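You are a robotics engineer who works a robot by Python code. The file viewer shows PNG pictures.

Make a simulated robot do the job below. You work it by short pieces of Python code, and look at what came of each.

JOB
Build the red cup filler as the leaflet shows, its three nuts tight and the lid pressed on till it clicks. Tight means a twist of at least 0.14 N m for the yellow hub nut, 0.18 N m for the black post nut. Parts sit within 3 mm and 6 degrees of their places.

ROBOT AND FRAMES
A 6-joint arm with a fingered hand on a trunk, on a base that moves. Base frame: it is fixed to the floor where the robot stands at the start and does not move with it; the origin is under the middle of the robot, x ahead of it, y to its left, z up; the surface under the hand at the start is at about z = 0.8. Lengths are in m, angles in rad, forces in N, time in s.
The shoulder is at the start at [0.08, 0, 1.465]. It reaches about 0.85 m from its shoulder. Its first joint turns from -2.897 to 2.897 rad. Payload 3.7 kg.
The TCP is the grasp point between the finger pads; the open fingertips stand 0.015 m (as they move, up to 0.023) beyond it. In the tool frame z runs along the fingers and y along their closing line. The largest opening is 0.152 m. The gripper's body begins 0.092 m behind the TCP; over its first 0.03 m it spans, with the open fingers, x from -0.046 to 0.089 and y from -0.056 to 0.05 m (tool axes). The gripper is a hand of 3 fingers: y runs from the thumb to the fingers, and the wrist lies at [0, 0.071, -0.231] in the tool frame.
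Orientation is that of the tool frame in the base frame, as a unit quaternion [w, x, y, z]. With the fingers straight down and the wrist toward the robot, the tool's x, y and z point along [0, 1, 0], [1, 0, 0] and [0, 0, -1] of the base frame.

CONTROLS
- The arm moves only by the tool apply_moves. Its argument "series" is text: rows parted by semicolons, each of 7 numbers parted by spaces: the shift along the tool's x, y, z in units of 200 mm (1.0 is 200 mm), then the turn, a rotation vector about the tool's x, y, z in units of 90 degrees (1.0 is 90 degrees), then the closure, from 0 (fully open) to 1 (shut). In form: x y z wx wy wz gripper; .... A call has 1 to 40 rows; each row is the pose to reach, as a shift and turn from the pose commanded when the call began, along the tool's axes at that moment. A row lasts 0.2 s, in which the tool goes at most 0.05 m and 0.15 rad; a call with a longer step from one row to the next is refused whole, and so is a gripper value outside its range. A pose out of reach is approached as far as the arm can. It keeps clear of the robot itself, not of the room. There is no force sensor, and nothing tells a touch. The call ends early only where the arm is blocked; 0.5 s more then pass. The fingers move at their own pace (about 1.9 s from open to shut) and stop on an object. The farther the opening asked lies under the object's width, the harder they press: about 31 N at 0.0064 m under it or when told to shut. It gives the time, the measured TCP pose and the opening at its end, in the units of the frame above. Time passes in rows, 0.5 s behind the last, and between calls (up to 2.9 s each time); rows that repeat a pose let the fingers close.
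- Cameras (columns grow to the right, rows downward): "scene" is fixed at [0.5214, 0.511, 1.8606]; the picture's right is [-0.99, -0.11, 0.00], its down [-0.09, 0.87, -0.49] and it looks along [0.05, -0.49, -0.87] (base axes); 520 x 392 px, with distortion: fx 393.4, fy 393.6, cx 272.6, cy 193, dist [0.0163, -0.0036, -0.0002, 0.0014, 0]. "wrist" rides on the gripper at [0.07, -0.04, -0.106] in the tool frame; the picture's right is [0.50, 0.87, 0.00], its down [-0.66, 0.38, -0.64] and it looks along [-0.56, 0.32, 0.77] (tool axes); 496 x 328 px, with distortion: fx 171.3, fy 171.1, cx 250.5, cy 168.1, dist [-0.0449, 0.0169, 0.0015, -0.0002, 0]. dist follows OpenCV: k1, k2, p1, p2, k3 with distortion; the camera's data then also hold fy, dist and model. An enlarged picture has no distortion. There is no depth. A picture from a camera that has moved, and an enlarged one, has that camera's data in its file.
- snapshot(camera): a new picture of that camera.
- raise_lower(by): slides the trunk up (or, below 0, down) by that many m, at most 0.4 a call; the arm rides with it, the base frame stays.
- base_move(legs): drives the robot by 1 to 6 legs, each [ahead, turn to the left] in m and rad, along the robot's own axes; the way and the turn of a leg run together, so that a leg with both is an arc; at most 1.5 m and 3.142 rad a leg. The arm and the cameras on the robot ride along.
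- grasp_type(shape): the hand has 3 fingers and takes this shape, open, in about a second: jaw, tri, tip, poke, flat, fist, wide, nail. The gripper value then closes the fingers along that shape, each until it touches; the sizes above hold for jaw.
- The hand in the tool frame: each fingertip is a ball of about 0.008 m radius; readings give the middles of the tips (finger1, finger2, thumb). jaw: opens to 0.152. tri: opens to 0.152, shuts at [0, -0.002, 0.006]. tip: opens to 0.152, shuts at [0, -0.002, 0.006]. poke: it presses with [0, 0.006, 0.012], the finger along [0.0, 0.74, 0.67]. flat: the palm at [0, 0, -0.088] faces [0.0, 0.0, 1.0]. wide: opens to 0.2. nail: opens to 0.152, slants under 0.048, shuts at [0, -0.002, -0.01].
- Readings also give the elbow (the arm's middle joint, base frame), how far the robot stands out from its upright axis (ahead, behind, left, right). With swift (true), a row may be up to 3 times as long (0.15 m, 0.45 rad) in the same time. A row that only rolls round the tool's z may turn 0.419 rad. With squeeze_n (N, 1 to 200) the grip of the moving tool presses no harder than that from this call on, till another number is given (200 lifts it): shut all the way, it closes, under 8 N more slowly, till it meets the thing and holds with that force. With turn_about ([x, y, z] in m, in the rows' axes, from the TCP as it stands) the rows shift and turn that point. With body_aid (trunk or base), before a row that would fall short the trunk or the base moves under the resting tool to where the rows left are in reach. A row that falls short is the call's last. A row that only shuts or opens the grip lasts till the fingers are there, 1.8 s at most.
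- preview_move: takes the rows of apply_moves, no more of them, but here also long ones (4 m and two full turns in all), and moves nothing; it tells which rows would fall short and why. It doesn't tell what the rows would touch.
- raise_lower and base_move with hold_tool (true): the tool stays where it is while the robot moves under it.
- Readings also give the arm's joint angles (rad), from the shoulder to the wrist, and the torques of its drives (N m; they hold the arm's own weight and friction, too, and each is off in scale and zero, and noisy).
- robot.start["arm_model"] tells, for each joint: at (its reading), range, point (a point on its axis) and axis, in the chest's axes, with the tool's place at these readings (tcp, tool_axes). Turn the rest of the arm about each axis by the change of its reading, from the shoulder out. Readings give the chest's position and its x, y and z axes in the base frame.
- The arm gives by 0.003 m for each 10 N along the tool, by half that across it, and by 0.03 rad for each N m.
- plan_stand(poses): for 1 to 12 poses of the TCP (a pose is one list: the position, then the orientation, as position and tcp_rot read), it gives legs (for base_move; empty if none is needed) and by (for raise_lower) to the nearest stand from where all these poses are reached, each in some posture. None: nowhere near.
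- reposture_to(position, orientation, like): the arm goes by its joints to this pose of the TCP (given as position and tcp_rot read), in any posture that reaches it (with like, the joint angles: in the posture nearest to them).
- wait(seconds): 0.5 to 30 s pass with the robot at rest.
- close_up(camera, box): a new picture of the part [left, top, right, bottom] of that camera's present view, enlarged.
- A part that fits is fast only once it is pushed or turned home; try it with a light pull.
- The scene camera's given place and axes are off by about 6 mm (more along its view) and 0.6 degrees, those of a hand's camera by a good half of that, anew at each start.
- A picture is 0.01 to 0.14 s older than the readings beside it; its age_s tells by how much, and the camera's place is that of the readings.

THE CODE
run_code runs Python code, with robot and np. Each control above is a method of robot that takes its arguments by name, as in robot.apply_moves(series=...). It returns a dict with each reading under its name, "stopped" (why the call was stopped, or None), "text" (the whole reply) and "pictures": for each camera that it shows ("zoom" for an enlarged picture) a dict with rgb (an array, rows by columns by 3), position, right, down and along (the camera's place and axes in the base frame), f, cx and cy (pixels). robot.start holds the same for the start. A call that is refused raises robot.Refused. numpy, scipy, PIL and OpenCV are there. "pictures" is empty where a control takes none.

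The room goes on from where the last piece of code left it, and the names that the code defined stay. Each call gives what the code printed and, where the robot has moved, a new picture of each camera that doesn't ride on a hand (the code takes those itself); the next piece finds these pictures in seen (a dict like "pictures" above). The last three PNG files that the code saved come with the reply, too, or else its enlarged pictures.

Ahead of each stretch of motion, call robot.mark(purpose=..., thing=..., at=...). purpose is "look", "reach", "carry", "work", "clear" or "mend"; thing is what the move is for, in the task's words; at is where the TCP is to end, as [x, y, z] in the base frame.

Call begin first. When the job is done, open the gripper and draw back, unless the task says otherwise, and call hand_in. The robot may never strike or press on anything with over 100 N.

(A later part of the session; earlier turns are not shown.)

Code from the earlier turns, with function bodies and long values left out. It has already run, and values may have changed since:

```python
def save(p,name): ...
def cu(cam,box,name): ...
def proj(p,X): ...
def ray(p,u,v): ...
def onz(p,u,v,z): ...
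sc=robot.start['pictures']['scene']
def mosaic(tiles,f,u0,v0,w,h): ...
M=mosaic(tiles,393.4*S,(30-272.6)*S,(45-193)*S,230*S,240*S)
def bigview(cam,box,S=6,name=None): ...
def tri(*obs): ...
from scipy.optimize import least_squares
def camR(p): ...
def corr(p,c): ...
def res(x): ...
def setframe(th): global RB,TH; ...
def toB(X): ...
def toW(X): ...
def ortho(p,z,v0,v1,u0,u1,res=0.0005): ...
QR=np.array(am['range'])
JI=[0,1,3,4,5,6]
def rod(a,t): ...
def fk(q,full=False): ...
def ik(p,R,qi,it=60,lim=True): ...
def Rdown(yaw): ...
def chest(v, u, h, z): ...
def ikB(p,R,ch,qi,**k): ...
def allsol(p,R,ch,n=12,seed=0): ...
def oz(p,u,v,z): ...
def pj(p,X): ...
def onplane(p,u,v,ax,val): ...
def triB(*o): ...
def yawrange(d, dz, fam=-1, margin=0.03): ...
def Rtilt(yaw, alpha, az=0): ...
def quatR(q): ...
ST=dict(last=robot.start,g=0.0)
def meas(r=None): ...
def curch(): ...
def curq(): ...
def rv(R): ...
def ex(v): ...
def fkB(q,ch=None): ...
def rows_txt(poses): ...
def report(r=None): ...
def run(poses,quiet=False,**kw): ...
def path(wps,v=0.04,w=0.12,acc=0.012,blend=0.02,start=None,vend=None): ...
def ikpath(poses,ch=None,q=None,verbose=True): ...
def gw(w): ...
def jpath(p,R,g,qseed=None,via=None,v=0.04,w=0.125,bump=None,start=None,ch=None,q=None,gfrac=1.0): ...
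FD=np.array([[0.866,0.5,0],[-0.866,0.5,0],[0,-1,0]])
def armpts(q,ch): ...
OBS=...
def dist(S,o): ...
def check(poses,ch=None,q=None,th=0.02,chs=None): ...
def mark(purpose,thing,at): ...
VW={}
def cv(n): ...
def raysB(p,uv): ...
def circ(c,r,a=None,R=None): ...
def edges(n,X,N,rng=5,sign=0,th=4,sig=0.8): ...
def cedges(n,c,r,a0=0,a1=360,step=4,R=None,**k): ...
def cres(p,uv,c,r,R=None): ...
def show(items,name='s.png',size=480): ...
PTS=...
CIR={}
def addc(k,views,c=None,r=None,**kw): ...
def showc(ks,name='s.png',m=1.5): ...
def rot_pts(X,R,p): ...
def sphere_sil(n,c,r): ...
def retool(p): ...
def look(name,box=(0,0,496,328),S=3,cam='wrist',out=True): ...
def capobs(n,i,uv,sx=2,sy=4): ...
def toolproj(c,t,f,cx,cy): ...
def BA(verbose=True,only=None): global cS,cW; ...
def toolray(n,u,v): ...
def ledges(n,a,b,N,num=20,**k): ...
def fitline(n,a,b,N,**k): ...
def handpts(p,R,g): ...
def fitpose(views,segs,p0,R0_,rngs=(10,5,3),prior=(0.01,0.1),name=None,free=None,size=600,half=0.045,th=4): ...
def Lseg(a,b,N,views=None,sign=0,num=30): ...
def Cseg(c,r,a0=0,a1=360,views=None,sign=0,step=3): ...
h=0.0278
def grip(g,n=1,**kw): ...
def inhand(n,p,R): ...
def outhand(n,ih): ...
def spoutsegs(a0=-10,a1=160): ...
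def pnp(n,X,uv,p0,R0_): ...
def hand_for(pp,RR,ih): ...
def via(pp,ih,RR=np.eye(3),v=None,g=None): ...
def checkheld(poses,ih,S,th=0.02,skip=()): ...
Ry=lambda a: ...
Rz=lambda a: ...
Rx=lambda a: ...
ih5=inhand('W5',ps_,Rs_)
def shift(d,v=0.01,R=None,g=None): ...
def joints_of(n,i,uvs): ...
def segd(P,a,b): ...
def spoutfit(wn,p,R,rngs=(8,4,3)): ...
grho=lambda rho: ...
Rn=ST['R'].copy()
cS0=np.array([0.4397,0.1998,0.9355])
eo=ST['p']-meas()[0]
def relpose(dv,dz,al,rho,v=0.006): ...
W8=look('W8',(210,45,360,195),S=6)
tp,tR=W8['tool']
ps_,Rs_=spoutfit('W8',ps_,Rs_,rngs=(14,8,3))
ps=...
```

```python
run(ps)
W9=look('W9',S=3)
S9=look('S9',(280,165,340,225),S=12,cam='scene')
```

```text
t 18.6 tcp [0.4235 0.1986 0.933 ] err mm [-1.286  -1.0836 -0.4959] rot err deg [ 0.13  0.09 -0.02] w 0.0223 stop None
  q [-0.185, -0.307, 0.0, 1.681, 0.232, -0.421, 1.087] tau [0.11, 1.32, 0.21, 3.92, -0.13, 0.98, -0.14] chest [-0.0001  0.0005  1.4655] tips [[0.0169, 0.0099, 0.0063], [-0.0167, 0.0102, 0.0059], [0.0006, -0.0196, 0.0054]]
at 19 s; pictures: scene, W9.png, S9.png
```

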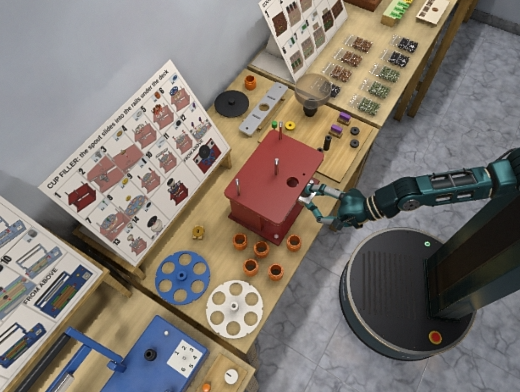

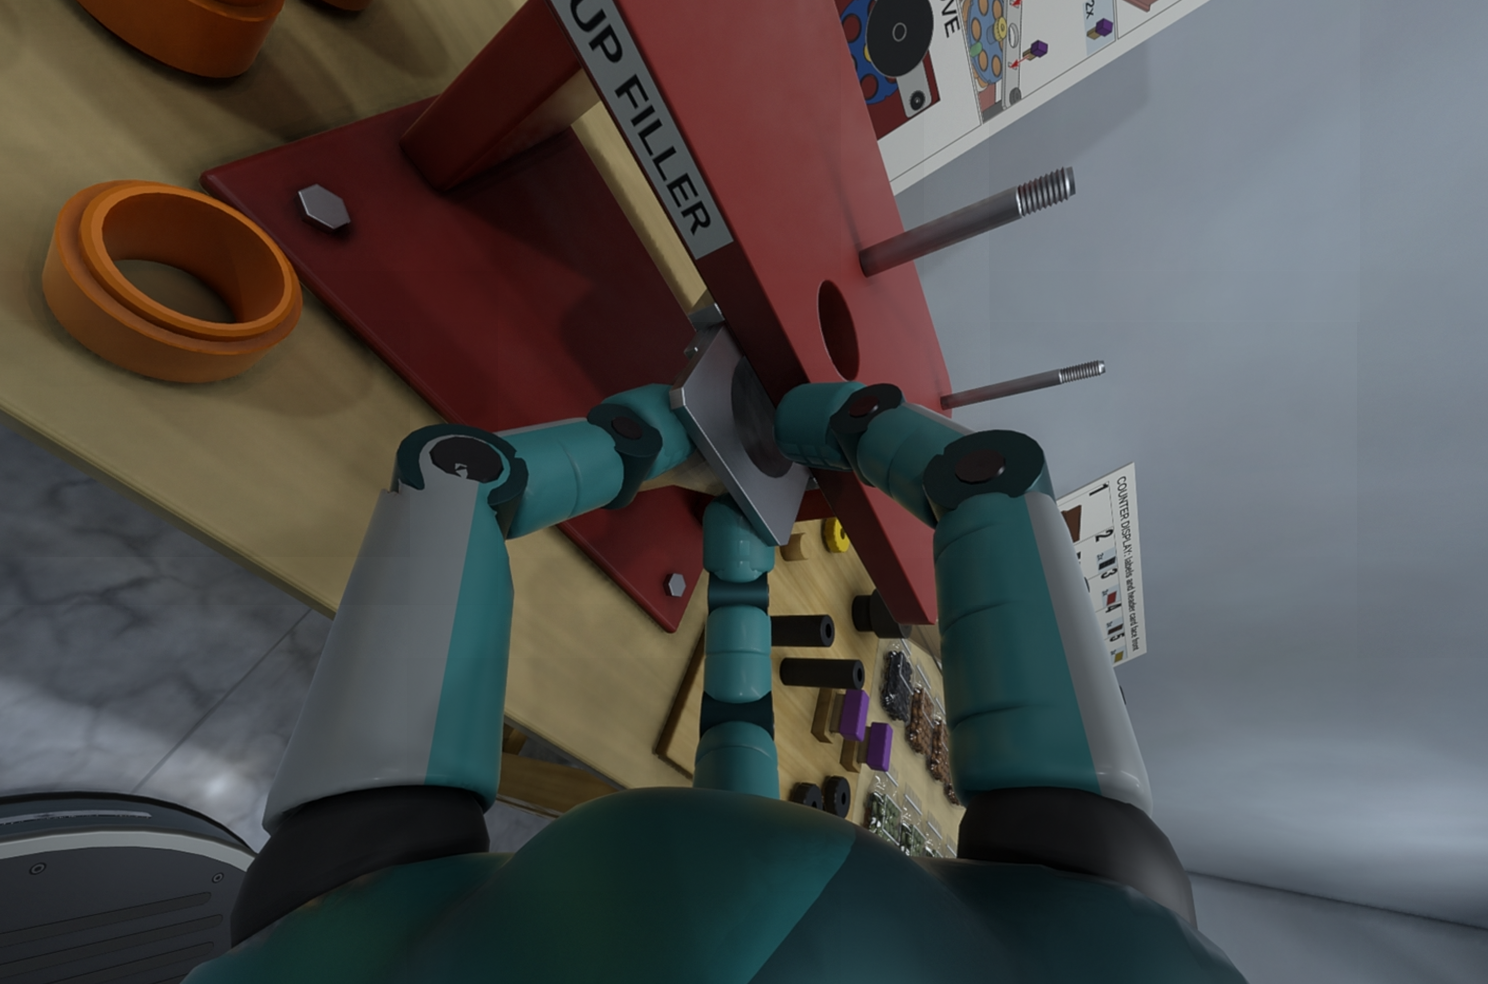

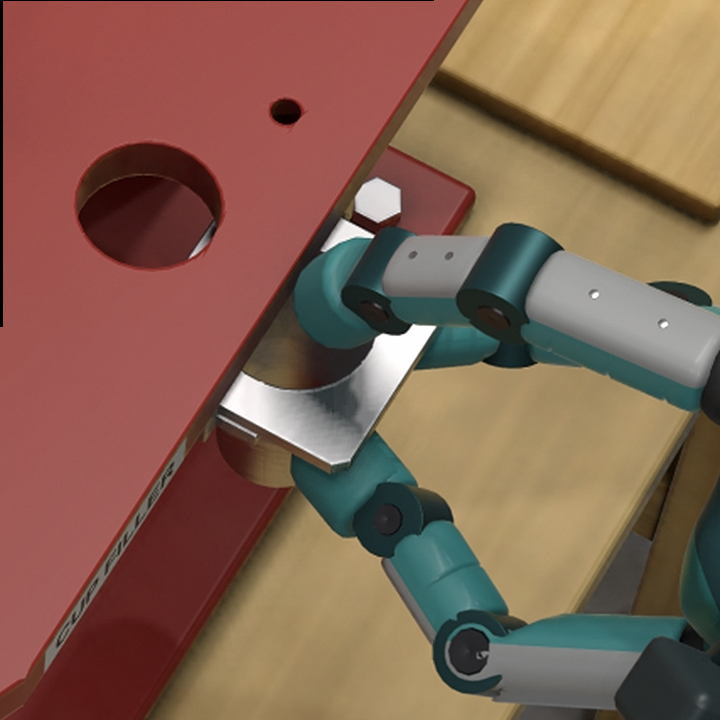

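```python
addc('cup1',['W9'],rng=10);addc('cup1',['W9'],rng=4)
addc('deckhole',['W9'],rng=6)
PTS['boltL']=[('W9',324,206),('B0',787,456)];PTS['boltR']=[('W9',677,585),('S5',515,416)]
BA(only=['cup1','deckhole'])
print('postC top',triB((cv('W9'),1073,181),(cv('S5'),166,195)),'postR top',triB((cv('W9'),1103,367),(cv('S1'),327,495)))
print('postC base',oz(cv('S5'),163,337,0.9505),oz(cv('S1'),322,630,0.9505),oz(cv('B0'),563,206,0.9505))
print('thread start',triB((cv('W9'),1021,201),(cv('S5'),165.5,231)))
p,R=fitpose(['S9'],[Lseg((-h,-0.005,0),(-h,0.023,0),(-1,0,0)),Lseg((-0.023,h,0),(0.0,h,0),(0,1,0))],[0.449,0.1997,0.935],np.eye(3),prior=(0.01,0.01,1e-5,1e-4,1e-4,0.05))
cs=p.copy()
def thumbpose(v,u,z,yaw,al,rho,sp=None):
    R=Rtilt(yaw,al);o=(np.array([v,u,z])-R@(rho*FD[2]+[0,0,0.006]),R,grho(rho))
    return o if sp is None else o+(sp,)
tp,tR=meas();print('thumb',tp+tR@np.array(ST['last']['fingertips'][2]))
ps=path([thumbpose(0.409,0.214,0.919,305,70,0.026,0.012),thumbpose(0.405,0.204,0.919,345,70,0.042,0.035),thumbpose(0.415,0.1997,0.9205,360,70,0.042,0.03),thumbpose(0.4555,0.1997,0.9205,360,70,0.042,0.008)],blend=0.006)
OBS2=dict(OBS);del OBS['rails']
OBS['railL']=('b',[0.442,0.2225,0.9275],[0.52,0.234,0.931]);OBS['railR']=('b',[0.442,0.166,0.9275],[0.52,0.176,0.931])
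OBS['deck']=('b',[0.452,0.075,0.9368],[0.627,0.325,0.9505])
OBS['flange']=('b',cs+[-h,-h,-0.004],cs+[h,h,0])
Q=check(ps[:-6],th=0.012);del OBS['flange'];Q=check(ps,th=0.02)
print(robot.preview_move(series=rows_txt(ps))['text'])
```

```text
cost 117.37246496024454 cS [ -1.7555  -2.4025   9.3648 -15.1886   3.0642  -6.3528] +- [1.9 2.4 3.4 2.2 1.6 2. ]
cW [ 1.8055  1.699  -1.13    5.0351 11.615  -2.5146] +- [0.4 0.6 1.1 1.5 2.  1.9]
W0 [-0.38 -0.26  0.19 -0.39 -0.22 -0.75]
W1 [ 0.49  0.35 -0.26 -0.06 -0.5  -2.2 ]
W2 [-0.12 -0.2  -0.23 -0.65  0.37  0.51]
W5 [-0.03 -0.32  0.33  1.26 -0.29  2.12]
W9 [ 0.02 -0.1  -0.41  0.64  1.61 -0.2 ]
tool obs [[1.3, 3.8], [4.0, 5.3], [-0.2, -0.8], [-0.5, -3.3]]
cup1 [0.4164 0.3    0.842 ] 29.9 {'W5': (45, 0.21), 'B0': (90, 0.14), 'W9': (52, 1.02)}
deckhole [0.4869 0.199  0.9499] 32.35 {'W5': (60, 0.43), 'S5': (59, 0.72), 'W9': (90, 0.4)}
postC top (array([0.537 , 0.1989, 1.0188]), [0.0, 0.0]) postR top (array([0.5864, 0.0942, 1.0257]), [0.4, 0.4])
postC base [0.5366 0.1992 0.9505] [0.5867 0.0943 0.9505] [0.5875 0.3042 0.9505]
thread start (array([0.5362, 0.1997, 1.0042]), [0.3, 0.3])
fit [0.4487 0.1991 0.935 ] rot deg [ 0.    0.   -0.28] med res 0.11 n 60
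thumb [0.4253 0.2156 0.9221]
rows 12 ik err 0.0 limit margin 0.685 max step 0.1 end q [-0.37 -0.21  0.    1.85 -0.37 -1.26  0.87]
  near: {'deck': (np.float64(11.6), 0, 'fing'), 'flange': (np.float64(-0.8), 0, 'fing')}
rows 18 ik err 0.0 limit margin 0.685 max step 0.1 end q [-0.26 -0.12  0.    1.76 -0.34 -1.25  0.74]
  near: {'deck': (np.float64(7.7), 17, 'fing'), 'railL': (np.float64(13.7), 17, 'fing'), 'railR': (np.float64(13.6), 0, 'fing')}
every row is in reach
fingertips at the last pose, as now bent (base frame): [[0.52, -0.002, 0.969], [0.506, -0.033, 0.969], [0.504, -0.014, 0.941]]
at 19 s; pictures: scene
```

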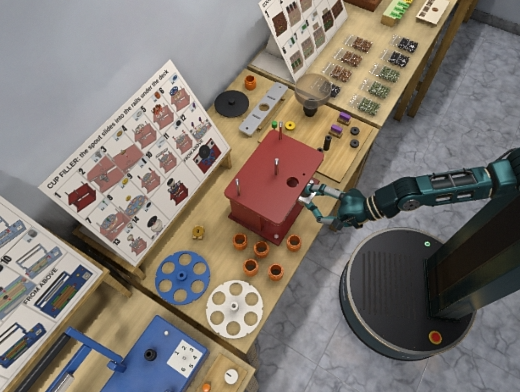

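```python
mark('work','spout',ps[-1][0])
run(ps)
W10=look('W10',S=3)
S10=look('S10',(275,160,325,210),S=14,cam='scene')
```

```text
t 22.7 tcp [0.4641 0.1988 0.9615] err mm [-0.0926 -0.9167 -0.5192] rot err deg [0.32 0.11 0.16] w 0.0661 stop None
  q [-0.258, -0.115, 0.0, 1.763, -0.339, -1.246, 0.737] tau [0.38, 4.24, -0.21, 2.79, -0.36, 0.64, -0.09] chest [0.     0.0007 1.4655] tips [[0.0372, 0.0211, 0.007], [-0.036, 0.0213, 0.0068], [0.0003, -0.0423, 0.0052]]
at 23 s; pictures: scene, W10.png, S10.png
```

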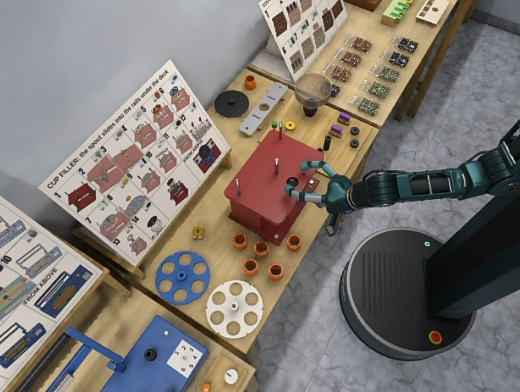

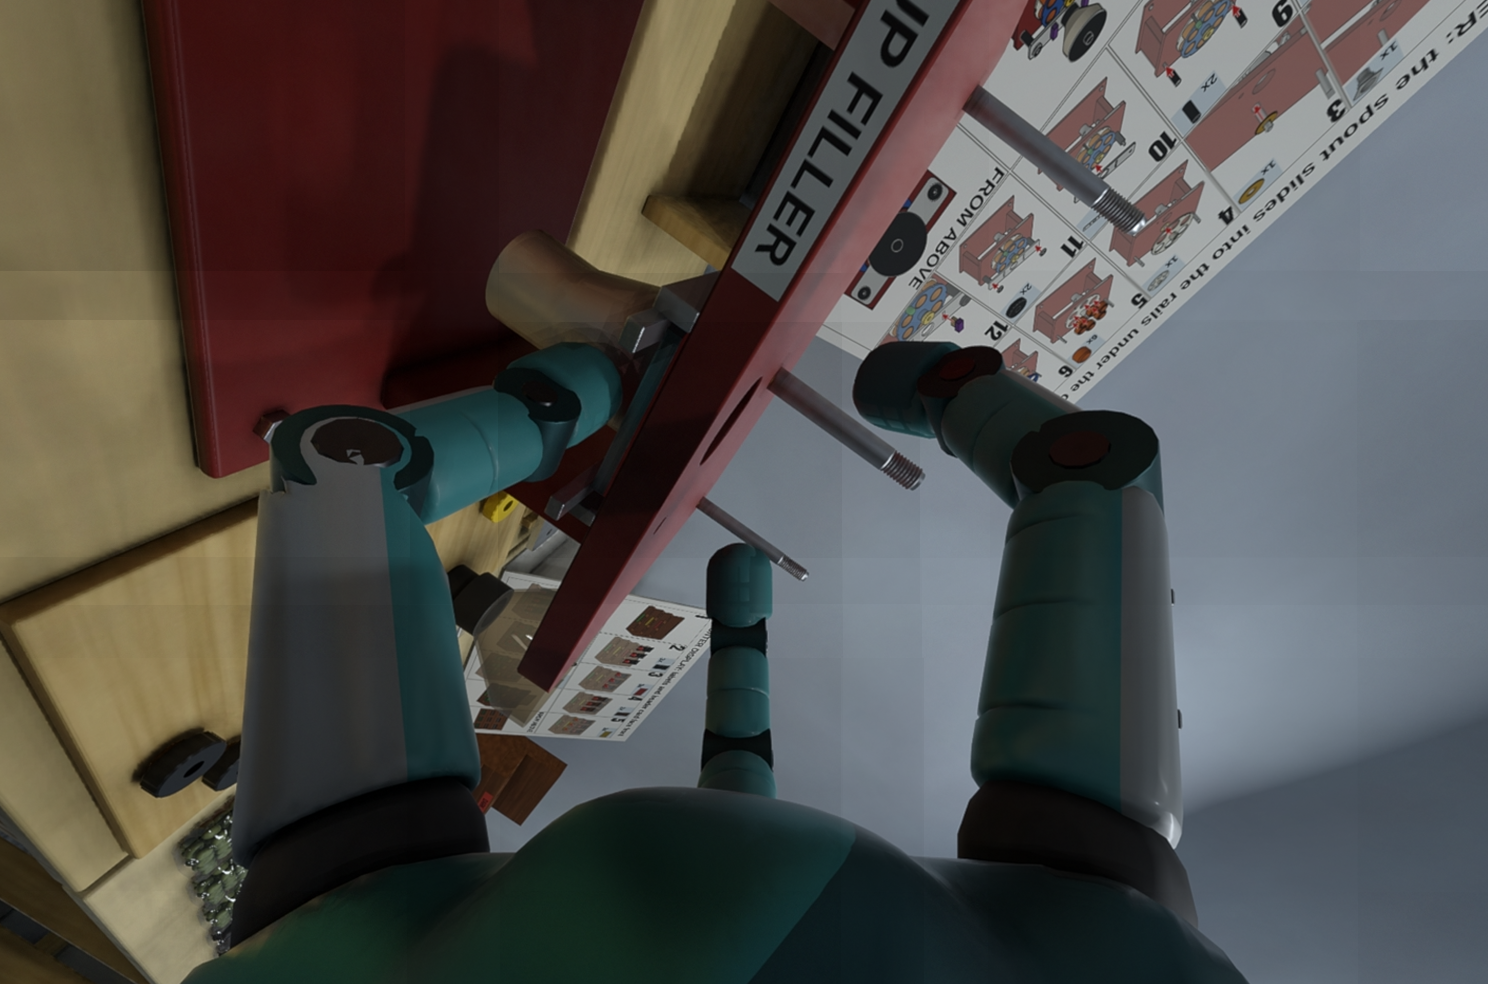

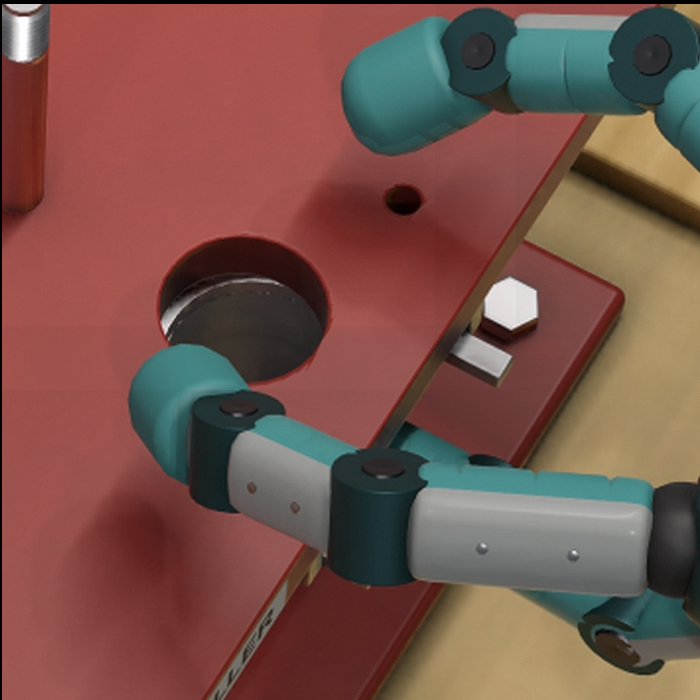

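```python
PTS['postC']=[('W9',1073,181),('S5',166,195),('W10',921,479)];PTS['postR']=[('W9',1103,367),('S1',327,495),('W10',807,576)];PTS['postL']=[('W10',1141,226),('B0',553,119)]
BA(only=['deckhole'])
for k in ('postC','postR','postL'): print(k,triB(*[(cv(n),u,v) for n,u,v in PTS[k]]))
dh=CIR['deckhole']['c'];print([oz(cv('S10'),*q,0.935)-dh for q in [(170,325),(190,298),(240,280),(290,290)]])
show([('S10',dh,0.025,[circ([dh[0],dh[1],0.935],0.0181),circ([dh[0],dh[1],0.9365],0.016)]),('W10',[0.47,0.2,0.91],0.04,[circ([dh[0],dh[1],0.880],0.015)])],size=700)
```

```text
cost 118.0119409365541 cS [ -1.9821  -2.4525   8.7663 -15.3073   3.1253  -6.1644] +- [1.8 2.4 3.2 2.1 1.5 1.9]
cW [ 1.8059  1.6944 -1.2894  5.0322 11.5124 -2.4854] +- [0.4 0.6 0.9 1.5 2.  1.9]
W0 [-0.38 -0.23  0.19 -0.39 -0.23 -0.66]
W1 [ 0.48  0.31 -0.27 -0.03 -0.52 -2.1 ]
W10 [-0.12  0.25 -0.01 -0.21 -0.07  0.03]
W2 [-0.13 -0.26 -0.22 -0.65  0.35  0.58]
W5 [-0.07 -0.4   0.3   1.29 -0.27  2.08]
W9 [ 0.02 -0.22 -0.39  0.8   1.54 -0.38]
tool obs [[1.2, 3.9], [4.1, 5.4], [-0.1, -0.8], [-0.4, -3.4]]
deckhole [0.487  0.1992 0.9499] 32.36 {'W5': (60, 0.43), 'S5': (59, 0.72), 'W9': (90, 0.39)}
postC (array([0.5372, 0.1993, 1.0188]), [0.2, 0.2, 0.4])
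postR (array([0.5866, 0.0944, 1.0257]), [0.4, 0.3, 0.1])
postL (array([0.5865, 0.3039, 1.0257]), [0.2, 0.2])
[array([ 0.014 ,  0.0024, -0.0149]), array([ 0.0137, -0.0048, -0.0149]), array([ 0.0075, -0.0133, -0.0149]), array([-0.0019, -0.0164, -0.0149])]
at 23 s; pictures: s.png
```

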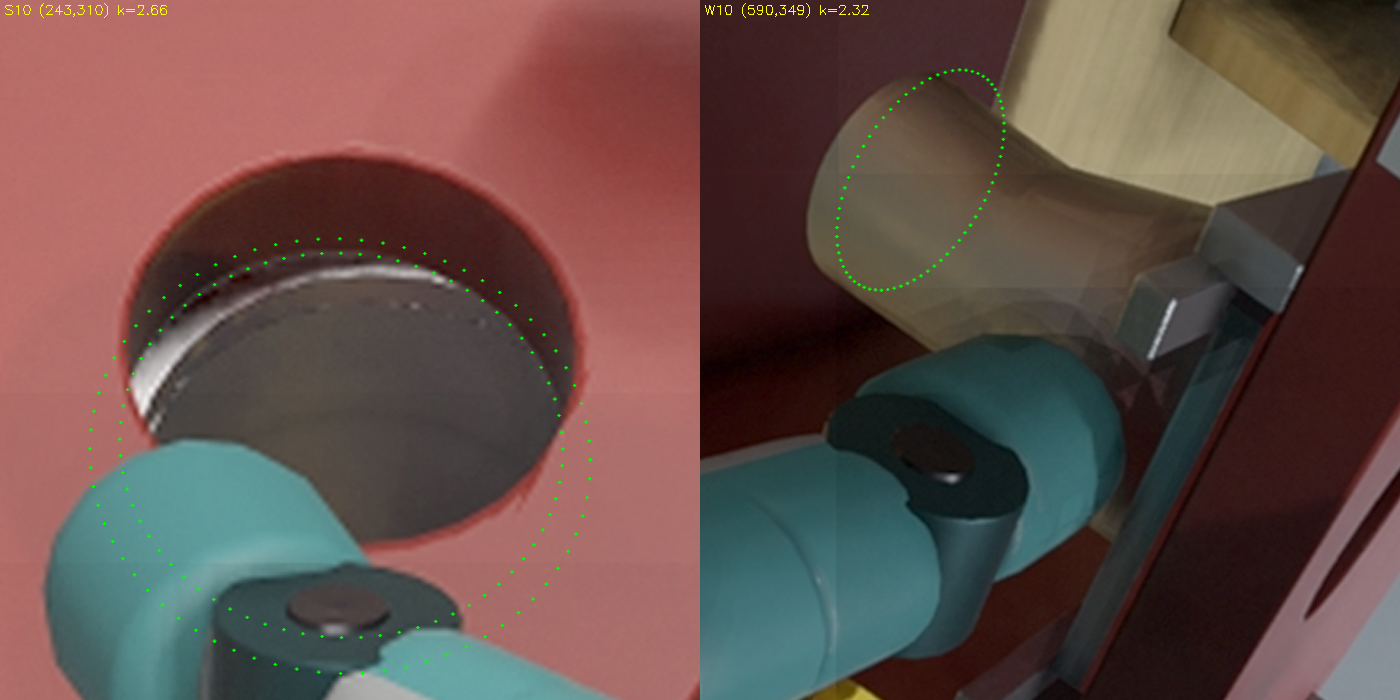

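```python
run(path([shift([0.0055,0,0],0.003)]))
W11=look('W11',(150,60,270,190),S=6,out=False)
S11=look('S11',(275,160,325,210),S=14,cam='scene',out=False)
show([('S11',dh,0.025,[circ([dh[0],dh[1],0.935],0.0181),circ([dh[0],dh[1],0.9365],0.016)]),('W11',[0.47,0.2,0.91],0.04,[circ([dh[0],dh[1],0.880],0.015)])],size=700)
```

```text
t 23.6 tcp [0.4691 0.1989 0.9606] err mm [-0.578  -0.7991 -1.4192] rot err deg [-0.08 -0.16 -0.04] w 0.0662 stop None
  q [-0.248, -0.103, 0.0, 1.749, -0.342, -1.243, 0.726] tau [0.75, 5.29, 0.37, 2.97, -0.57, 0.68, -0.01] chest [-0.0004  0.0005  1.4655] tips [[0.0372, 0.0211, 0.007], [-0.036, 0.0213, 0.0068], [0.0003, -0.0423, 0.0052]]
at 24 s; pictures: scene, s.png
```

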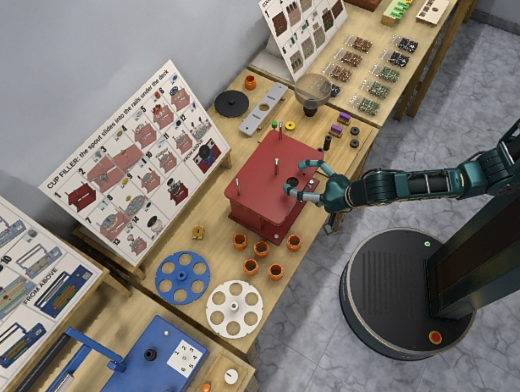

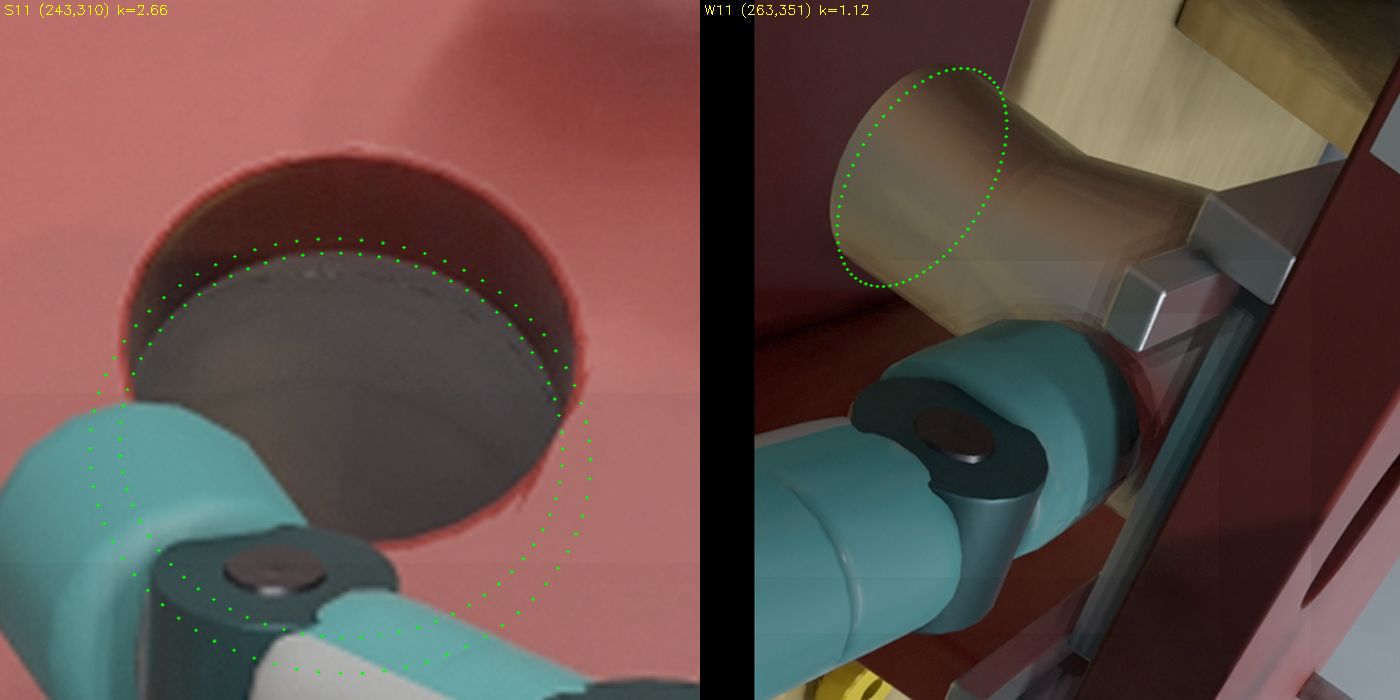

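```python
run(path([shift([0.0017,0,0],0.002)]))
W12=look('W12',(150,60,270,190),S=6,out=False)
S12=look('S12',(275,160,325,210),S=14,cam='scene',out=False)
show([(n,[0.475,0.2,0.90],0.035,[circ([dh[0],dh[1],0.880],0.015)]) for n in ('W11','W12')]+[('S12',dh,0.025,[circ([dh[0],dh[1],0.935],0.0181)])],size=520)
for n in ('W11','W12'):
    fitpose([n],[Cseg((0,0,0),0.015,110,230)],[dh[0],dh[1],0.879],np.eye(3),prior=(0.01,1e-5,0.01,1e-5,1e-5,1e-5),rngs=(10,4,3))
```

```text
t 24.0 tcp [0.47   0.1991 0.9611] err mm [-1.468  -0.6445 -0.9192] rot err deg [-0.11 -0.03 -0.06] w 0.0666 stop None
  q [-0.246, -0.101, 0.0, 1.747, -0.34, -1.243, 0.724] tau [1.4, 4.3, 0.69, 3.59, -0.6, 0.7, -0.12] chest [-0.0007  0.0005  1.4655] tips [[0.0372, 0.0211, 0.007], [-0.036, 0.0213, 0.0068], [0.0003, -0.0423, 0.0052]]
fit [0.4891 0.1992 0.8772] rot deg [ 0. -0.  0.] med res 0.52 n 35
fit [0.4896 0.1992 0.8776] rot deg [ 0. -0.  0.] med res 0.52 n 35
at 24 s; pictures: scene, s.png
```

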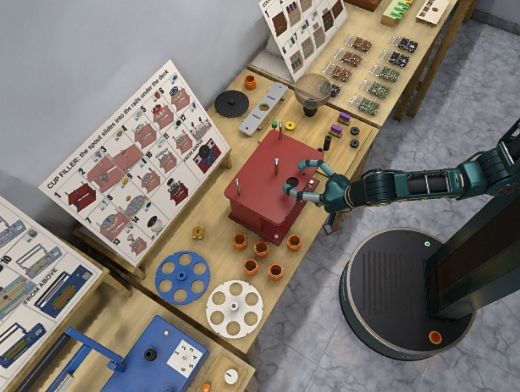

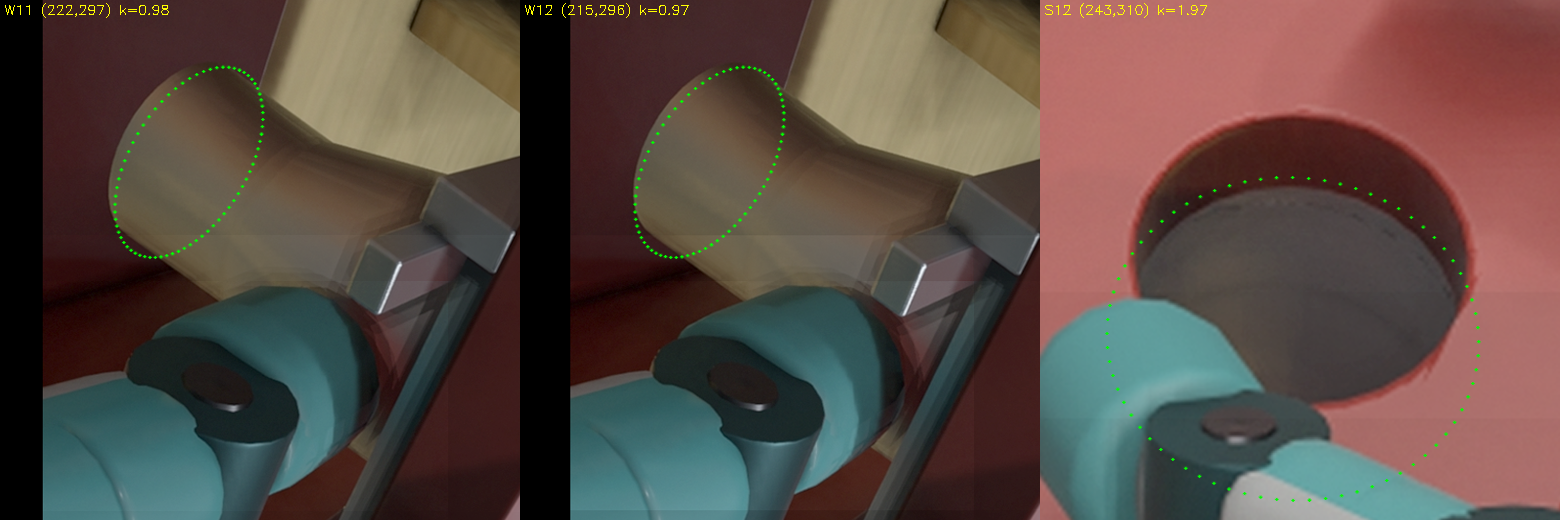

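```python
def fitcirc(views,c,r,fixz=True,fixr=False,rngs=(8,4,3),name=None,sign=0,step=4,th=4,quiet=False,m=1.5):
    c=np.array(c,float)
    for rng in rngs:
        E=[]
        for v in views:
            n,a0,a1=(v,0,360) if isinstance(v,str) else v
            e=cedges(n,c,r,a0,a1,step=step,rng=rng,sign=sign,th=th)
            if len(e)>2: E.append((n,cv(n),e))
        f=lambda x: np.concatenate([cres(p,e,x[:3],x[3]) for n,p,e in E]+[[(x[2]-c[2])*(1e6 if fixz else 10),(x[3]-r)*(1e6 if fixr else 10)]])
        s=least_squares(f,np.r_[c,r],x_scale=1e-3,loss='cauchy',f_scale=0.7);c=s.x[:3].copy() if not fixz else np.r_[s.x[:2],c[2]];r=s.x[3] if not fixr else r
    if not quiet: print('circ',c,'dia',round(r*2000,2),'res',round(float(np.median(np.abs(s.fun[:-2]))),2),'n',len(s.fun)-2)
    if name:
        ns=list(dict.fromkeys(n for n,p,e in E))
        show([(n,c,r*m,[circ(c,r,np.radians(np.arange(0,360,12)))]+[e for k,p,e in E if k==n]) for n in ns],name,size=500)
    return c,r
zc=CIR['cup1']['c'][2];CUP=[]
for uv in [(895,482),(785,657),(699,524),(633,629),(571,474)]:
    c,r=fitcirc(['B0'],oz(cv('B0'),*uv,zc),0.015);CUP.append(c)
c6,_=triB((cv('S1'),81,150),(cv('W1'),1309,238));c6,r=fitcirc(['S1','W1'],c6,0.015,fixz=False);CUP.append(c6)
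zt=0.804
def discfit(n,uvc,z,rr=0.05,rh=0.0175,a0=0):
    c=oz(cv(n),*uvc,z);H=[]
    for k in range(6):
        a=np.radians(a0+60*k);cc,r=fitcirc([n],c+rr*np.array([np.cos(a),np.sin(a),0]),rh,quiet=True);H.append([*cc,r])
    H=np.array(H);c=H[:,:3].mean(0);d=H[:,:2]-c[:2]
    print('disc',c,'pitch r',np.linalg.norm(d,axis=1).mean().round(4),'hole dia',(H[:,3]*2).mean().round(4),'yaw',((np.degrees(np.arctan2(d[:,1],d[:,0]))-60*np.arange(6)+180)%360-180).round(1))
    return c
cWh=discfit('B0',(537,889),zt+0.004);cBl=discfit('B0',(224,703),zt+0.004)
fitcirc(['B0'],cWh,0.074)
for nm,c,uv in [('white hub',cWh,(533.5,873)),('blue hub',cBl,(218,690))]:
    X=onplane(cv('B0'),*uv,0,c[0]);print(nm,X);fitcirc(['B0'],X,0.011);fitcirc(['B0'],X,0.0055)
cWa,r=fitcirc(['B0'],oz(cv('B0'),317,427,zt+0.013),0.015);fitcirc(['B0'],cWa,0.0055)
show([('B0',cWa,0.03),('B0',cWh+[0,0,0.015],0.03),('B0',cBl+[0,0,0.01],0.03),('W9',CUP[0]-[0,0,0.015],0.035),('W1',CUP[5]-[0,0,0.02],0.035),('W1',[0.86,-0.035,0.82],0.07)],size=480)
```

```text
circ [0.4165 0.3003 0.842 ] dia 29.8 res 0.08 n 90
circ [0.4171 0.398  0.842 ] dia 29.72 res 0.07 n 90
circ [0.4838 0.364  0.842 ] dia 29.85 res 0.06 n 90
circ [0.4814 0.4224 0.842 ] dia 29.83 res 0.06 n 90
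circ [0.5471 0.3747 0.842 ] dia 29.85 res 0.08 n 90
circ [ 0.8472 -0.1421  0.8405] dia 29.73 res 0.14 n 180
disc [0.4615 0.5323 0.808 ] pitch r 0.0501 hole dia 0.036 yaw [ 0.   0.1 -0.   0.   0.   0. ]
disc [0.6287 0.5363 0.808 ] pitch r 0.0499 hole dia 0.036 yaw [ 0.1 -0.1  0.   0.2 -0.   0. ]
circ [0.4615 0.5323 0.808 ] dia 148.1 res 0.11 n 87
white hub [0.4615 0.5315 0.8334]
circ [0.4618 0.5318 0.8334] dia 21.29 res 0.13 n 89
circ [0.462  0.5318 0.8334] dia 11.1 res 0.07 n 90
blue hub [0.6287 0.5364 0.8228]
circ [0.628  0.5365 0.8228] dia 25.25 res 0.11 n 90
circ [0.6284 0.5364 0.8228] dia 11.01 res 0.07 n 90
circ [0.6693 0.4094 0.817 ] dia 31.42 res 0.32 n 89
circ [0.6689 0.4093 0.817 ] dia 10.87 res 0.24 n 81
at 24 s; pictures: s.png
```

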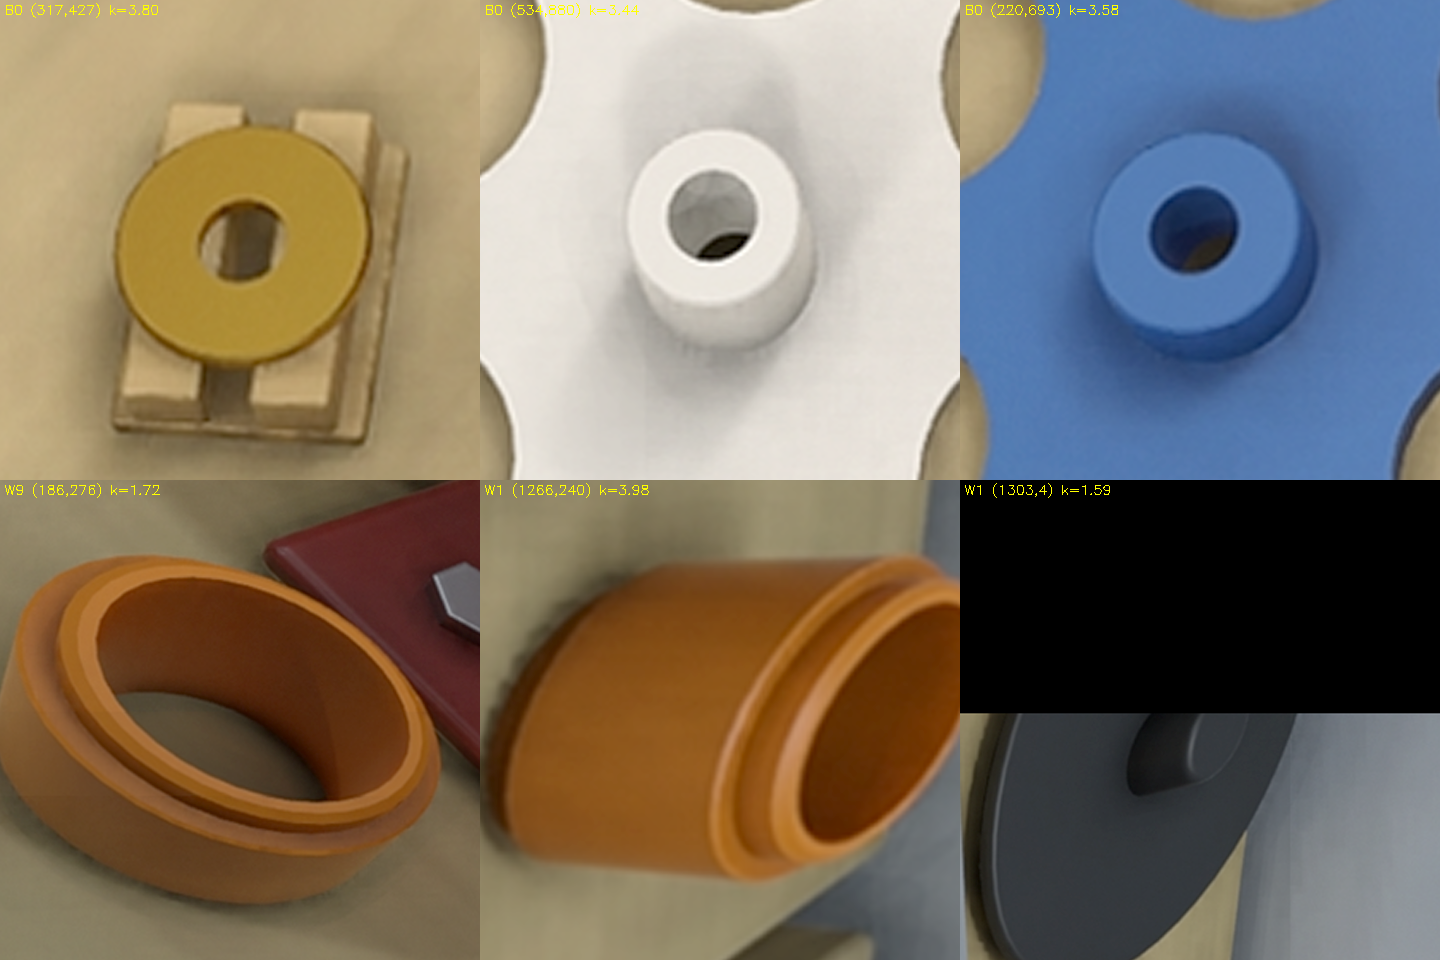

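```python
VW['LF']=dict(position=sc['position'],right=sc['right'],down=sc['down'],along=sc['along'],f=393.4*6,cx=(272.6-30)*6,cy=(193-45)*6,rgb=M,cam='scene')
LF=cv('LF')
print('leg foot',oz(LF,1200,748,0.804),oz(LF,690,1405,0.804))
vleg=oz(LF,1200,748,0.804)[0]
print('shelf corner',onplane(LF,1210,622,0,vleg),onplane(LF,622,1365,0,vleg),onplane(LF,1208,636,0,vleg))
for nm,a,b in [('lid knob',(1047,642),('W9',899,32)),('lid knob',(1047,642),('W10',897,245)),('nut',(1093,589),('W10',866,293)),('nutL',(1003,696),('W10',935,191)),('BR corner',(1203,620),('W10',815,333))]:
    print(nm,triB((LF,*a),(cv(b[0]),*b[1:])))
print('13/3',triB((LF,444,628),(cv('W10'),1336,112)),triB((LF,568,503),(cv('W10'),1228,215)))
Bc=cv('B0')
print('bars',[oz(Bc,317+(x-240)/3.8,427+(y-240)/3.8,0.815)-cWa for x,y in [(172,103),(243,106),(297,110),(373,113),(125,395),(200,398),(250,401),(330,404)]])
print('wall',oz(cv('A0'),245,53,0.805),oz(cv('A0'),10,300,0.805))
cl,r=fitcirc(['A0'],oz(cv('A0'),161,260,0.815),0.06,rngs=(10,5,3));print(triB((cv('A0'),157,240),(cv('W1'),1315,8)))
```

```text
leg foot [0.7126 0.1849 0.804 ] [0.7122 0.5942 0.804 ]
shelf corner [0.7126 0.1624 0.8908] [0.7126 0.6024 0.8861] [0.7126 0.1654 0.8824]
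lid knob (array([0.739 , 0.2461, 0.9573]), [0.1, 0.1])
lid knob (array([0.7395, 0.2453, 0.9565]), [0.4, 0.4])
nut (array([0.7379, 0.211 , 0.958 ]), [0.3, 0.3])
nutL (array([0.7387, 0.2804, 0.9569]), [0.1, 0.1])
BR corner (array([0.6908, 0.1859, 0.9445]), [5.5, 5.5])
13/3 (array([0.8397, 0.4409, 1.1326]), [0.8, 0.8]) (array([0.8395, 0.3737, 1.1322]), [0.1, 0.1])
bars [array([ 0.019 , -0.0111, -0.002 ]), array([ 0.0111, -0.0154, -0.002 ]), array([ 0.005 , -0.0185, -0.002 ]), array([-0.0034, -0.0232, -0.002 ]), array([ 0.0003,  0.0237, -0.002 ]), array([-0.0079,  0.0192, -0.002 ]), array([-0.0134,  0.0163, -0.002 ]), array([-0.0221,  0.0115, -0.002 ])]
wall [ 0.9076 -0.2048  0.805 ] [0.9158 0.028  0.805 ]
circ [ 0.8543 -0.035   0.815 ] dia 118.67 res 0.15 n 86
(array([ 0.8564, -0.037 ,  0.8273]), [0.4, 0.4])
at 24 s; pictures: none, as the robot has not moved
```

```python
nL=np.array([-0.1754,0,0.1006]);nL/=np.linalg.norm(nL);pL=np.array([0.739,0,0.957])
def onleaf(p,u,v):
    d=toB(ray(p,u,v));c=toB(p['position']);return c+d*((pL-c)@nL)/(d@nL)
LC=np.array([onleaf(LF,*q) for q in [(50,856),(841,88),(1203,620),(635,1328)]]);print(LC)
zs=LC[2:,2].mean();print('shelf',oz(LF,1210,622,zs-0.002),oz(LF,622,1365,zs-0.002))
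up=np.array([nL[2],0,-nL[0]])
OBS['leaf']=('r',LC.mean(0)-nL*0.005,np.stack([nL,[0,1,0],up],1),np.array([0.005,abs(LC[0,1]-LC[1,1])/2,np.linalg.norm(LC[1]-LC[2])/2]))
OBS['shelf']=('b',[0.699,0.165,zs-0.014],[0.90,0.61,zs])
OBS['wall']=('b',[0.925,-1,0],[1.2,1.4,2])
for k,c in enumerate(CUP): OBS['cup%d'%(k+1)]=('c',c[:2],0.02,0.8,0.842)
OBS['postC']=('c',[0.537,0.1993],0.005,0.95,1.019);OBS['postR']=('c',[0.5866,0.0943],0.004,0.95,1.026);OBS['postL']=('c',[0.5868,0.304],0.004,0.95,1.026)
def leg(ch,a,t):
    h=np.arctan2(ch[1][1,0],ch[1][0,0]);L=a if abs(t)<1e-6 else a*np.sin(t/2)/(t/2)
    return ch[0]+L*np.array([np.cos(h+t/2),np.sin(h+t/2),0]),Rz(np.degrees(h+t))
chM=leg(curch(),0.182,-0.2);print(chM[0],chM[0]+chM[1]@[0.08,0,0])
qN=np.array([0,0.5,0,1.2,-0.6,-1.5,-2.0])
def feas(p,yaw,ch,zs=np.arange(1.10,1.481,0.02),R=None):
    out=[]
    for z in zs:
        c=(np.r_[ch[0][:2],z],ch[1]);pl=c[1].T@(np.array(p)-c[0]);qi=qN.copy();qi[0]=-np.arctan2(pl[1],pl[0]-0.08)
        q,e=ikB(p,Rdown(yaw) if R is None else R,c,qi,it=40)
        m=min((q-QR[:,0])[JI].min(),(QR[:,1]-q)[JI].min())
        if e<2e-4 and m>0.02: out.append((round(float(z),2),round(float(m),2)))
    return out
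for nm,p,y in [('washer',[0.671,0.406,0.823],118),('washer hover',[0.655,0.406,0.86],118),('white',[0.4615,0.532,0.83],210),('blue',[0.629,0.536,0.825],205),('cup6',[0.847,-0.142,0.83],142),('lid',[0.855,-0.036,0.83],145),('post hi',[0.537,0.2,1.06],150),('post hi',[0.537,0.2,1.06],180),('pin',[0.473,0.162,1.07],165),('cup1',[0.4165,0.3,0.83],200),('lidplace',[0.587,0.2,1.14],170)]:
    print(nm,y,feas(p,y,chM))
```

```text
[[0.8595 0.5901 1.1671]
 [0.8592 0.1704 1.1666]
 [0.7094 0.171  0.9053]
 [0.7095 0.589  0.9055]]
shelf [0.7067 0.1692 0.9034] [0.7046 0.6037 0.9034]
[0.171  0.06   1.4655] [0.2488 0.0785 1.4655]
washer 118 [(1.2, 0.03), (1.22, 0.08), (1.24, 0.14), (1.26, 0.2), (1.28, 0.27), (1.3, 0.37)]
washer hover 118 [(1.26, 0.04), (1.28, 0.09), (1.3, 0.14), (1.32, 0.21), (1.34, 0.28), (1.36, 0.39)]
white 210 [(1.1, 0.12), (1.12, 0.17), (1.14, 0.21), (1.16, 0.27), (1.18, 0.32), (1.2, 0.37), (1.22, 0.43), (1.24, 0.45), (1.26, 0.48), (1.28, 0.51), (1.3, 0.54), (1.32, 0.57), (1.34, 0.6), (1.36, 0.64), (1.38, 0.68), (1.4, 0.73), (1.42, 0.78), (1.44, 0.75), (1.46, 0.56)]
blue 205 [(1.1, 0.26), (1.12, 0.27), (1.14, 0.29), (1.16, 0.3), (1.18, 0.32), (1.2, 0.34), (1.22, 0.36), (1.24, 0.38), (1.26, 0.41), (1.28, 0.44), (1.3, 0.47), (1.32, 0.52), (1.34, 0.44)]
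cup6 142 [(1.1, 0.18), (1.12, 0.19), (1.14, 0.2), (1.16, 0.21), (1.18, 0.23), (1.2, 0.25), (1.22, 0.27), (1.24, 0.29), (1.26, 0.34)]
lid 145 [(1.1, 0.27), (1.12, 0.28), (1.14, 0.29), (1.16, 0.31), (1.18, 0.33), (1.2, 0.35), (1.22, 0.37), (1.24, 0.39), (1.26, 0.42), (1.28, 0.46), (1.3, 0.44)]
post hi 150 [(1.46, 0.06), (1.48, 0.12)]
post hi 180 [(1.42, 0.07), (1.44, 0.15), (1.46, 0.2), (1.48, 0.23)]
pin 165 [(1.48, 0.03)]
cup1 200 [(1.2, 0.04), (1.22, 0.09), (1.24, 0.13), (1.26, 0.18), (1.28, 0.24), (1.3, 0.3), (1.32, 0.36), (1.34, 0.42), (1.36, 0.49), (1.38, 0.56), (1.4, 0.63), (1.42, 0.71), (1.44, 0.75), (1.46, 0.79), (1.48, 0.84)]
lidplace 170 [(1.48, 0.04)]
at 24 s; pictures: none, as the robot has not moved
```

```python
hov=np.array([0.662,0.409,0.872]);Rh=Rdown(124);zT=1.30
ch=curch();chT=(np.r_[chM[0][:2],zT],chM[1])
pl=chT[1].T@(hov-chT[0]);Rl=chT[1].T@Rh
ppre=ch[0]+ch[1]@pl;Rpre=ch[1]@Rl;print(ppre)
gW=grho(0.033)
p1=ST['p']+[-0.065,0.005,0.0]
wps=[(p1,ST['R'],None,0.02)]+jpath(ppre,Rpre,gW,qseed=[-0.6,0.7,0,0.7,-0.6,-1.8,-1.1],start=(p1,ST['R'],ST['g']),bump=[0,-0.1,0,0.15,0,0.1,0])
ps=path(wps,blend=0.02);Q=check(ps,th=0.04)
for p,R,g in ps[::2]: print(p,R[:,2].round(2))
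def check_trunk(p,R,g,ch,dzs,q=None,th=0.03):
    q,e=ikB(p,R,ch,curq() if q is None else q);res={}
    for dz in dzs:
        c=(ch[0]+[0,0,dz],ch[1]);S=np.r_[handpts(p+[0,0,dz],R,g),armpts(q,c)]
        for n,o in OBS.items():
            d=dist(S,o);j=d.argmin()
            if d[j]<th and (n not in res or d[j]<res[n][0]): res[n]=(round(d[j],4),round(dz,3),'fing' if j<27 else 'palm' if j<43 else 'cam' if j<45 else 'arm')
    print('  trunk:',res)
check_trunk(hov,Rh,gW,chT,np.linspace(0,0.1655,15),Q[-1])
print(robot.preview_move(series=rows_txt(ps))['text'])
```

```text
[0.4113 0.4401 1.0376]
rows 28 ik err 1e-05 limit margin 0.178 max step 0.11 end q [-0.57  0.83  0.    0.9  -0.71 -1.83 -1.51]
  near: {'deck': (np.float64(-1.0), 11, 'fing'), 'legL': (np.float64(18.0), 11, 'fing'), 'railL': (np.float64(13.2), 0, 'fing'), 'railR': (np.float64(15.4), 0, 'fing')}
[0.462  0.2004 0.962 ] [ 0.94 -0.   -0.34]
[0.4243 0.2034 0.962 ] [ 0.94  0.   -0.34]
[0.4118 0.2186 0.9647] [ 0.94  0.05 -0.34]
[0.4242 0.2563 0.9709] [ 0.93  0.18 -0.33]
[0.4332 0.2943 0.9751] [ 0.89  0.31 -0.35]
[0.4391 0.3301 0.9765] [ 0.82  0.41 -0.4 ]
[0.4424 0.3622 0.9756] [ 0.74  0.48 -0.47]
[0.4437 0.3899 0.9734] [ 0.65  0.52 -0.56]
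[0.4432 0.4124 0.9717] [ 0.55  0.51 -0.66]
[0.4408 0.429  0.9728] [ 0.44  0.46 -0.77]
[0.4364 0.4396 0.979 ] [ 0.33  0.38 -0.86]
[0.4295 0.4444 0.9922] [ 0.21  0.27 -0.94]
[0.4202 0.4434 1.0146] [ 0.09  0.13 -0.99]
[0.4127 0.4406 1.0341] [ 0.01  0.02 -1.  ]
  trunk: {'deck': (np.float64(0.0194), np.float64(0.0), 'cam'), 'legL': (np.float64(0.0282), np.float64(0.0), 'cam'), 'postL': (np.float64(0.0262), np.float64(0.0), 'cam'), 'leaf': (np.float64(0.0066), np.float64(0.0), 'fing'), 'shelf': (np.float64(-0.0035), np.float64(0.0), 'fing')}
every row is in reach
fingertips at the last pose, as now bent (base frame): [[0.516, 0.233, 1.03], [0.584, 0.259, 1.03], [0.573, 0.187, 1.031]]
at 24 s; pictures: scene
```

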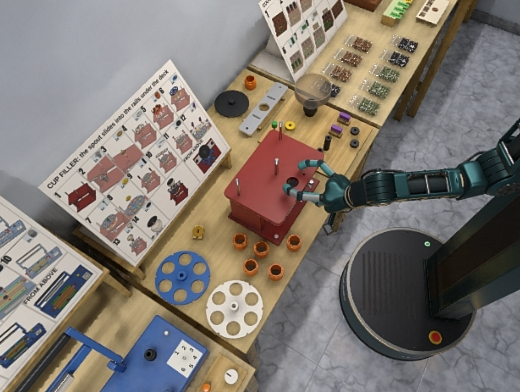

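```python
OBS['shelf']=('b',[0.703,0.165,zs-0.012],[0.90,0.61,zs])
hov=np.array([0.648,0.411,0.872]);Rh=Rtilt(118,8,298);zT=1.29
chT=(np.r_[chM[0][:2],zT],chM[1])
print('grasp',feas([0.671,0.406,0.823],0,chM,R=Rh),'hover',feas(hov,0,chM,R=Rh))
pl=chT[1].T@(hov-chT[0]);Rl=chT[1].T@Rh
ppre=ch[0]+ch[1]@pl;Rpre=ch[1]@Rl;print(ppre)
p1=ST['p']+[-0.075,0.005,0.005]
wps=[(p1,ST['R'],None,0.02)]+jpath(ppre,Rpre,gW,qseed=[-0.6,0.7,0,0.7,-0.6,-1.8,-1.1],start=(p1,ST['R'],ST['g']),bump=[0,-0.17,0,0.2,0,0.0,0])
ps=path(wps,blend=0.02);Q=check(ps,th=0.04)
for p,R,g in ps[::3]: print(p,R[:,2].round(2))
check_trunk(hov,Rh,gW,chT,np.linspace(0,0.1755,15),Q[-1])
pgw=np.array([0.671,0.406,0.823]);check([(pgw,Rh,gW)],chT,Q[-1])
```

```text
grasp [(1.2, 0.05), (1.22, 0.1), (1.24, 0.16), (1.26, 0.24)] hover [(1.28, 0.06), (1.3, 0.11), (1.32, 0.18), (1.34, 0.27)]
[0.3972 0.4392 1.0476]
rows 27 ik err 2e-05 limit margin 0.084 max step 0.12 end q [-0.64  0.88  0.    0.79 -0.82 -1.92 -1.38]
  near: {'deck': (np.float64(7.2), 0, 'fing'), 'legL': (np.float64(33.2), 12, 'fing'), 'railL': (np.float64(13.1), 0, 'fing'), 'railR': (np.float64(15.2), 0, 'fing')}
[0.4615 0.2004 0.9627] [ 0.94 -0.   -0.34]
[0.4053 0.205  0.9664] [ 0.94  0.   -0.34]
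[0.4049 0.2361 0.9661] [ 0.93  0.12 -0.36]
[0.411  0.2779 0.9596] [ 0.87  0.26 -0.43]
[0.4138 0.3192 0.9499] [ 0.76  0.35 -0.55]
[0.4148 0.3586 0.9435] [ 0.62  0.36 -0.69]
[0.4142 0.3941 0.9497] [ 0.46  0.29 -0.84]
[0.4102 0.422  0.9776] [ 0.29  0.15 -0.94]
[0.4006 0.4366 1.0301] [ 0.13 -0.05 -0.99]
  trunk: {'leaf': (np.float64(0.0233), np.float64(0.0), 'fing'), 'shelf': (np.float64(0.0168), np.float64(0.0), 'fing')}
rows 1 ik err 0.06603 limit margin 0.223 max step 0.53 end q [-0.61  1.05  0.    0.26 -0.76 -1.64 -1.14]
  near: {'table': (np.float64(-0.1), 0, 'fing'), 'deck': (np.float64(7.8), 0, 'cam'), 'legL': (np.float64(16.9), 0, 'cam'), 'leaf': (np.float64(8.0), 0, 'palm'), 'shelf': (np.float64(1.1), 0, 'fing')}
at 24 s; pictures: none, as the robot has not moved
```

```python
for lg in [(0.182,-0.2),(0.195,-0.12),(0.2,-0.05),(0.21,-0.1)]:
    c=leg(curch(),*lg);print(lg,c[0],c[0]+c[1]@[0.08,0,0])
    f=lambda *a,**k:(lambda o:(o[0],o[-1]) if o else None)(feas(*a,**k,zs=np.arange(1.14,1.481,0.01)))
    print('   grasp',f([0.671,0.406,0.823],0,c,R=Rh),'hover',f([0.648,0.411,0.862],0,c,R=Rh),'cup6',f([0.847,-0.142,0.83],140,c),'post',f([0.537,0.2,1.06],170,c),'frontcup',f([0.487,0.2,1.03],165,c))
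```

```text
(0.182, -0.2) [0.171  0.06   1.4655] [0.2488 0.0785 1.4655]
   grasp ((1.19, 0.03), (1.27, 0.3)) hover ((1.26, 0.03), (1.33, 0.27)) cup6 ((1.14, 0.24), (1.26, 0.35)) post ((1.42, 0.04), (1.48, 0.27)) frontcup ((1.41, 0.02), (1.48, 0.23))
(0.195, -0.12) [0.1808 0.0716 1.4655] [0.2569 0.0963 1.4655]
   grasp ((1.21, 0.02), (1.31, 0.35)) hover ((1.28, 0.03), (1.37, 0.34)) cup6 ((1.14, 0.2), (1.27, 0.24)) post ((1.42, 0.03), (1.48, 0.22)) frontcup ((1.42, 0.03), (1.48, 0.19))
(0.2, -0.05) [0.1829 0.0799 1.4655] [0.257  0.1099 1.4655]
   grasp ((1.22, 0.03), (1.33, 0.36)) hover ((1.29, 0.03), (1.39, 0.35)) cup6 ((1.14, 0.19), (1.25, 0.31)) post ((1.42, 0.04), (1.48, 0.2)) frontcup ((1.43, 0.03), (1.48, 0.17))
(0.21, -0.1) [0.194  0.079  1.4655] [0.2696 0.1052 1.4655]
   grasp ((1.24, 0.04), (1.34, 0.34)) hover ((1.3, 0.03), (1.4, 0.28)) cup6 ((1.14, 0.17), (1.29, 0.32)) post ((1.43, 0.05), (1.48, 0.17)) frontcup ((1.44, 0.03), (1.48, 0.15))
at 24 s; pictures: none, as the robot has not moved
```

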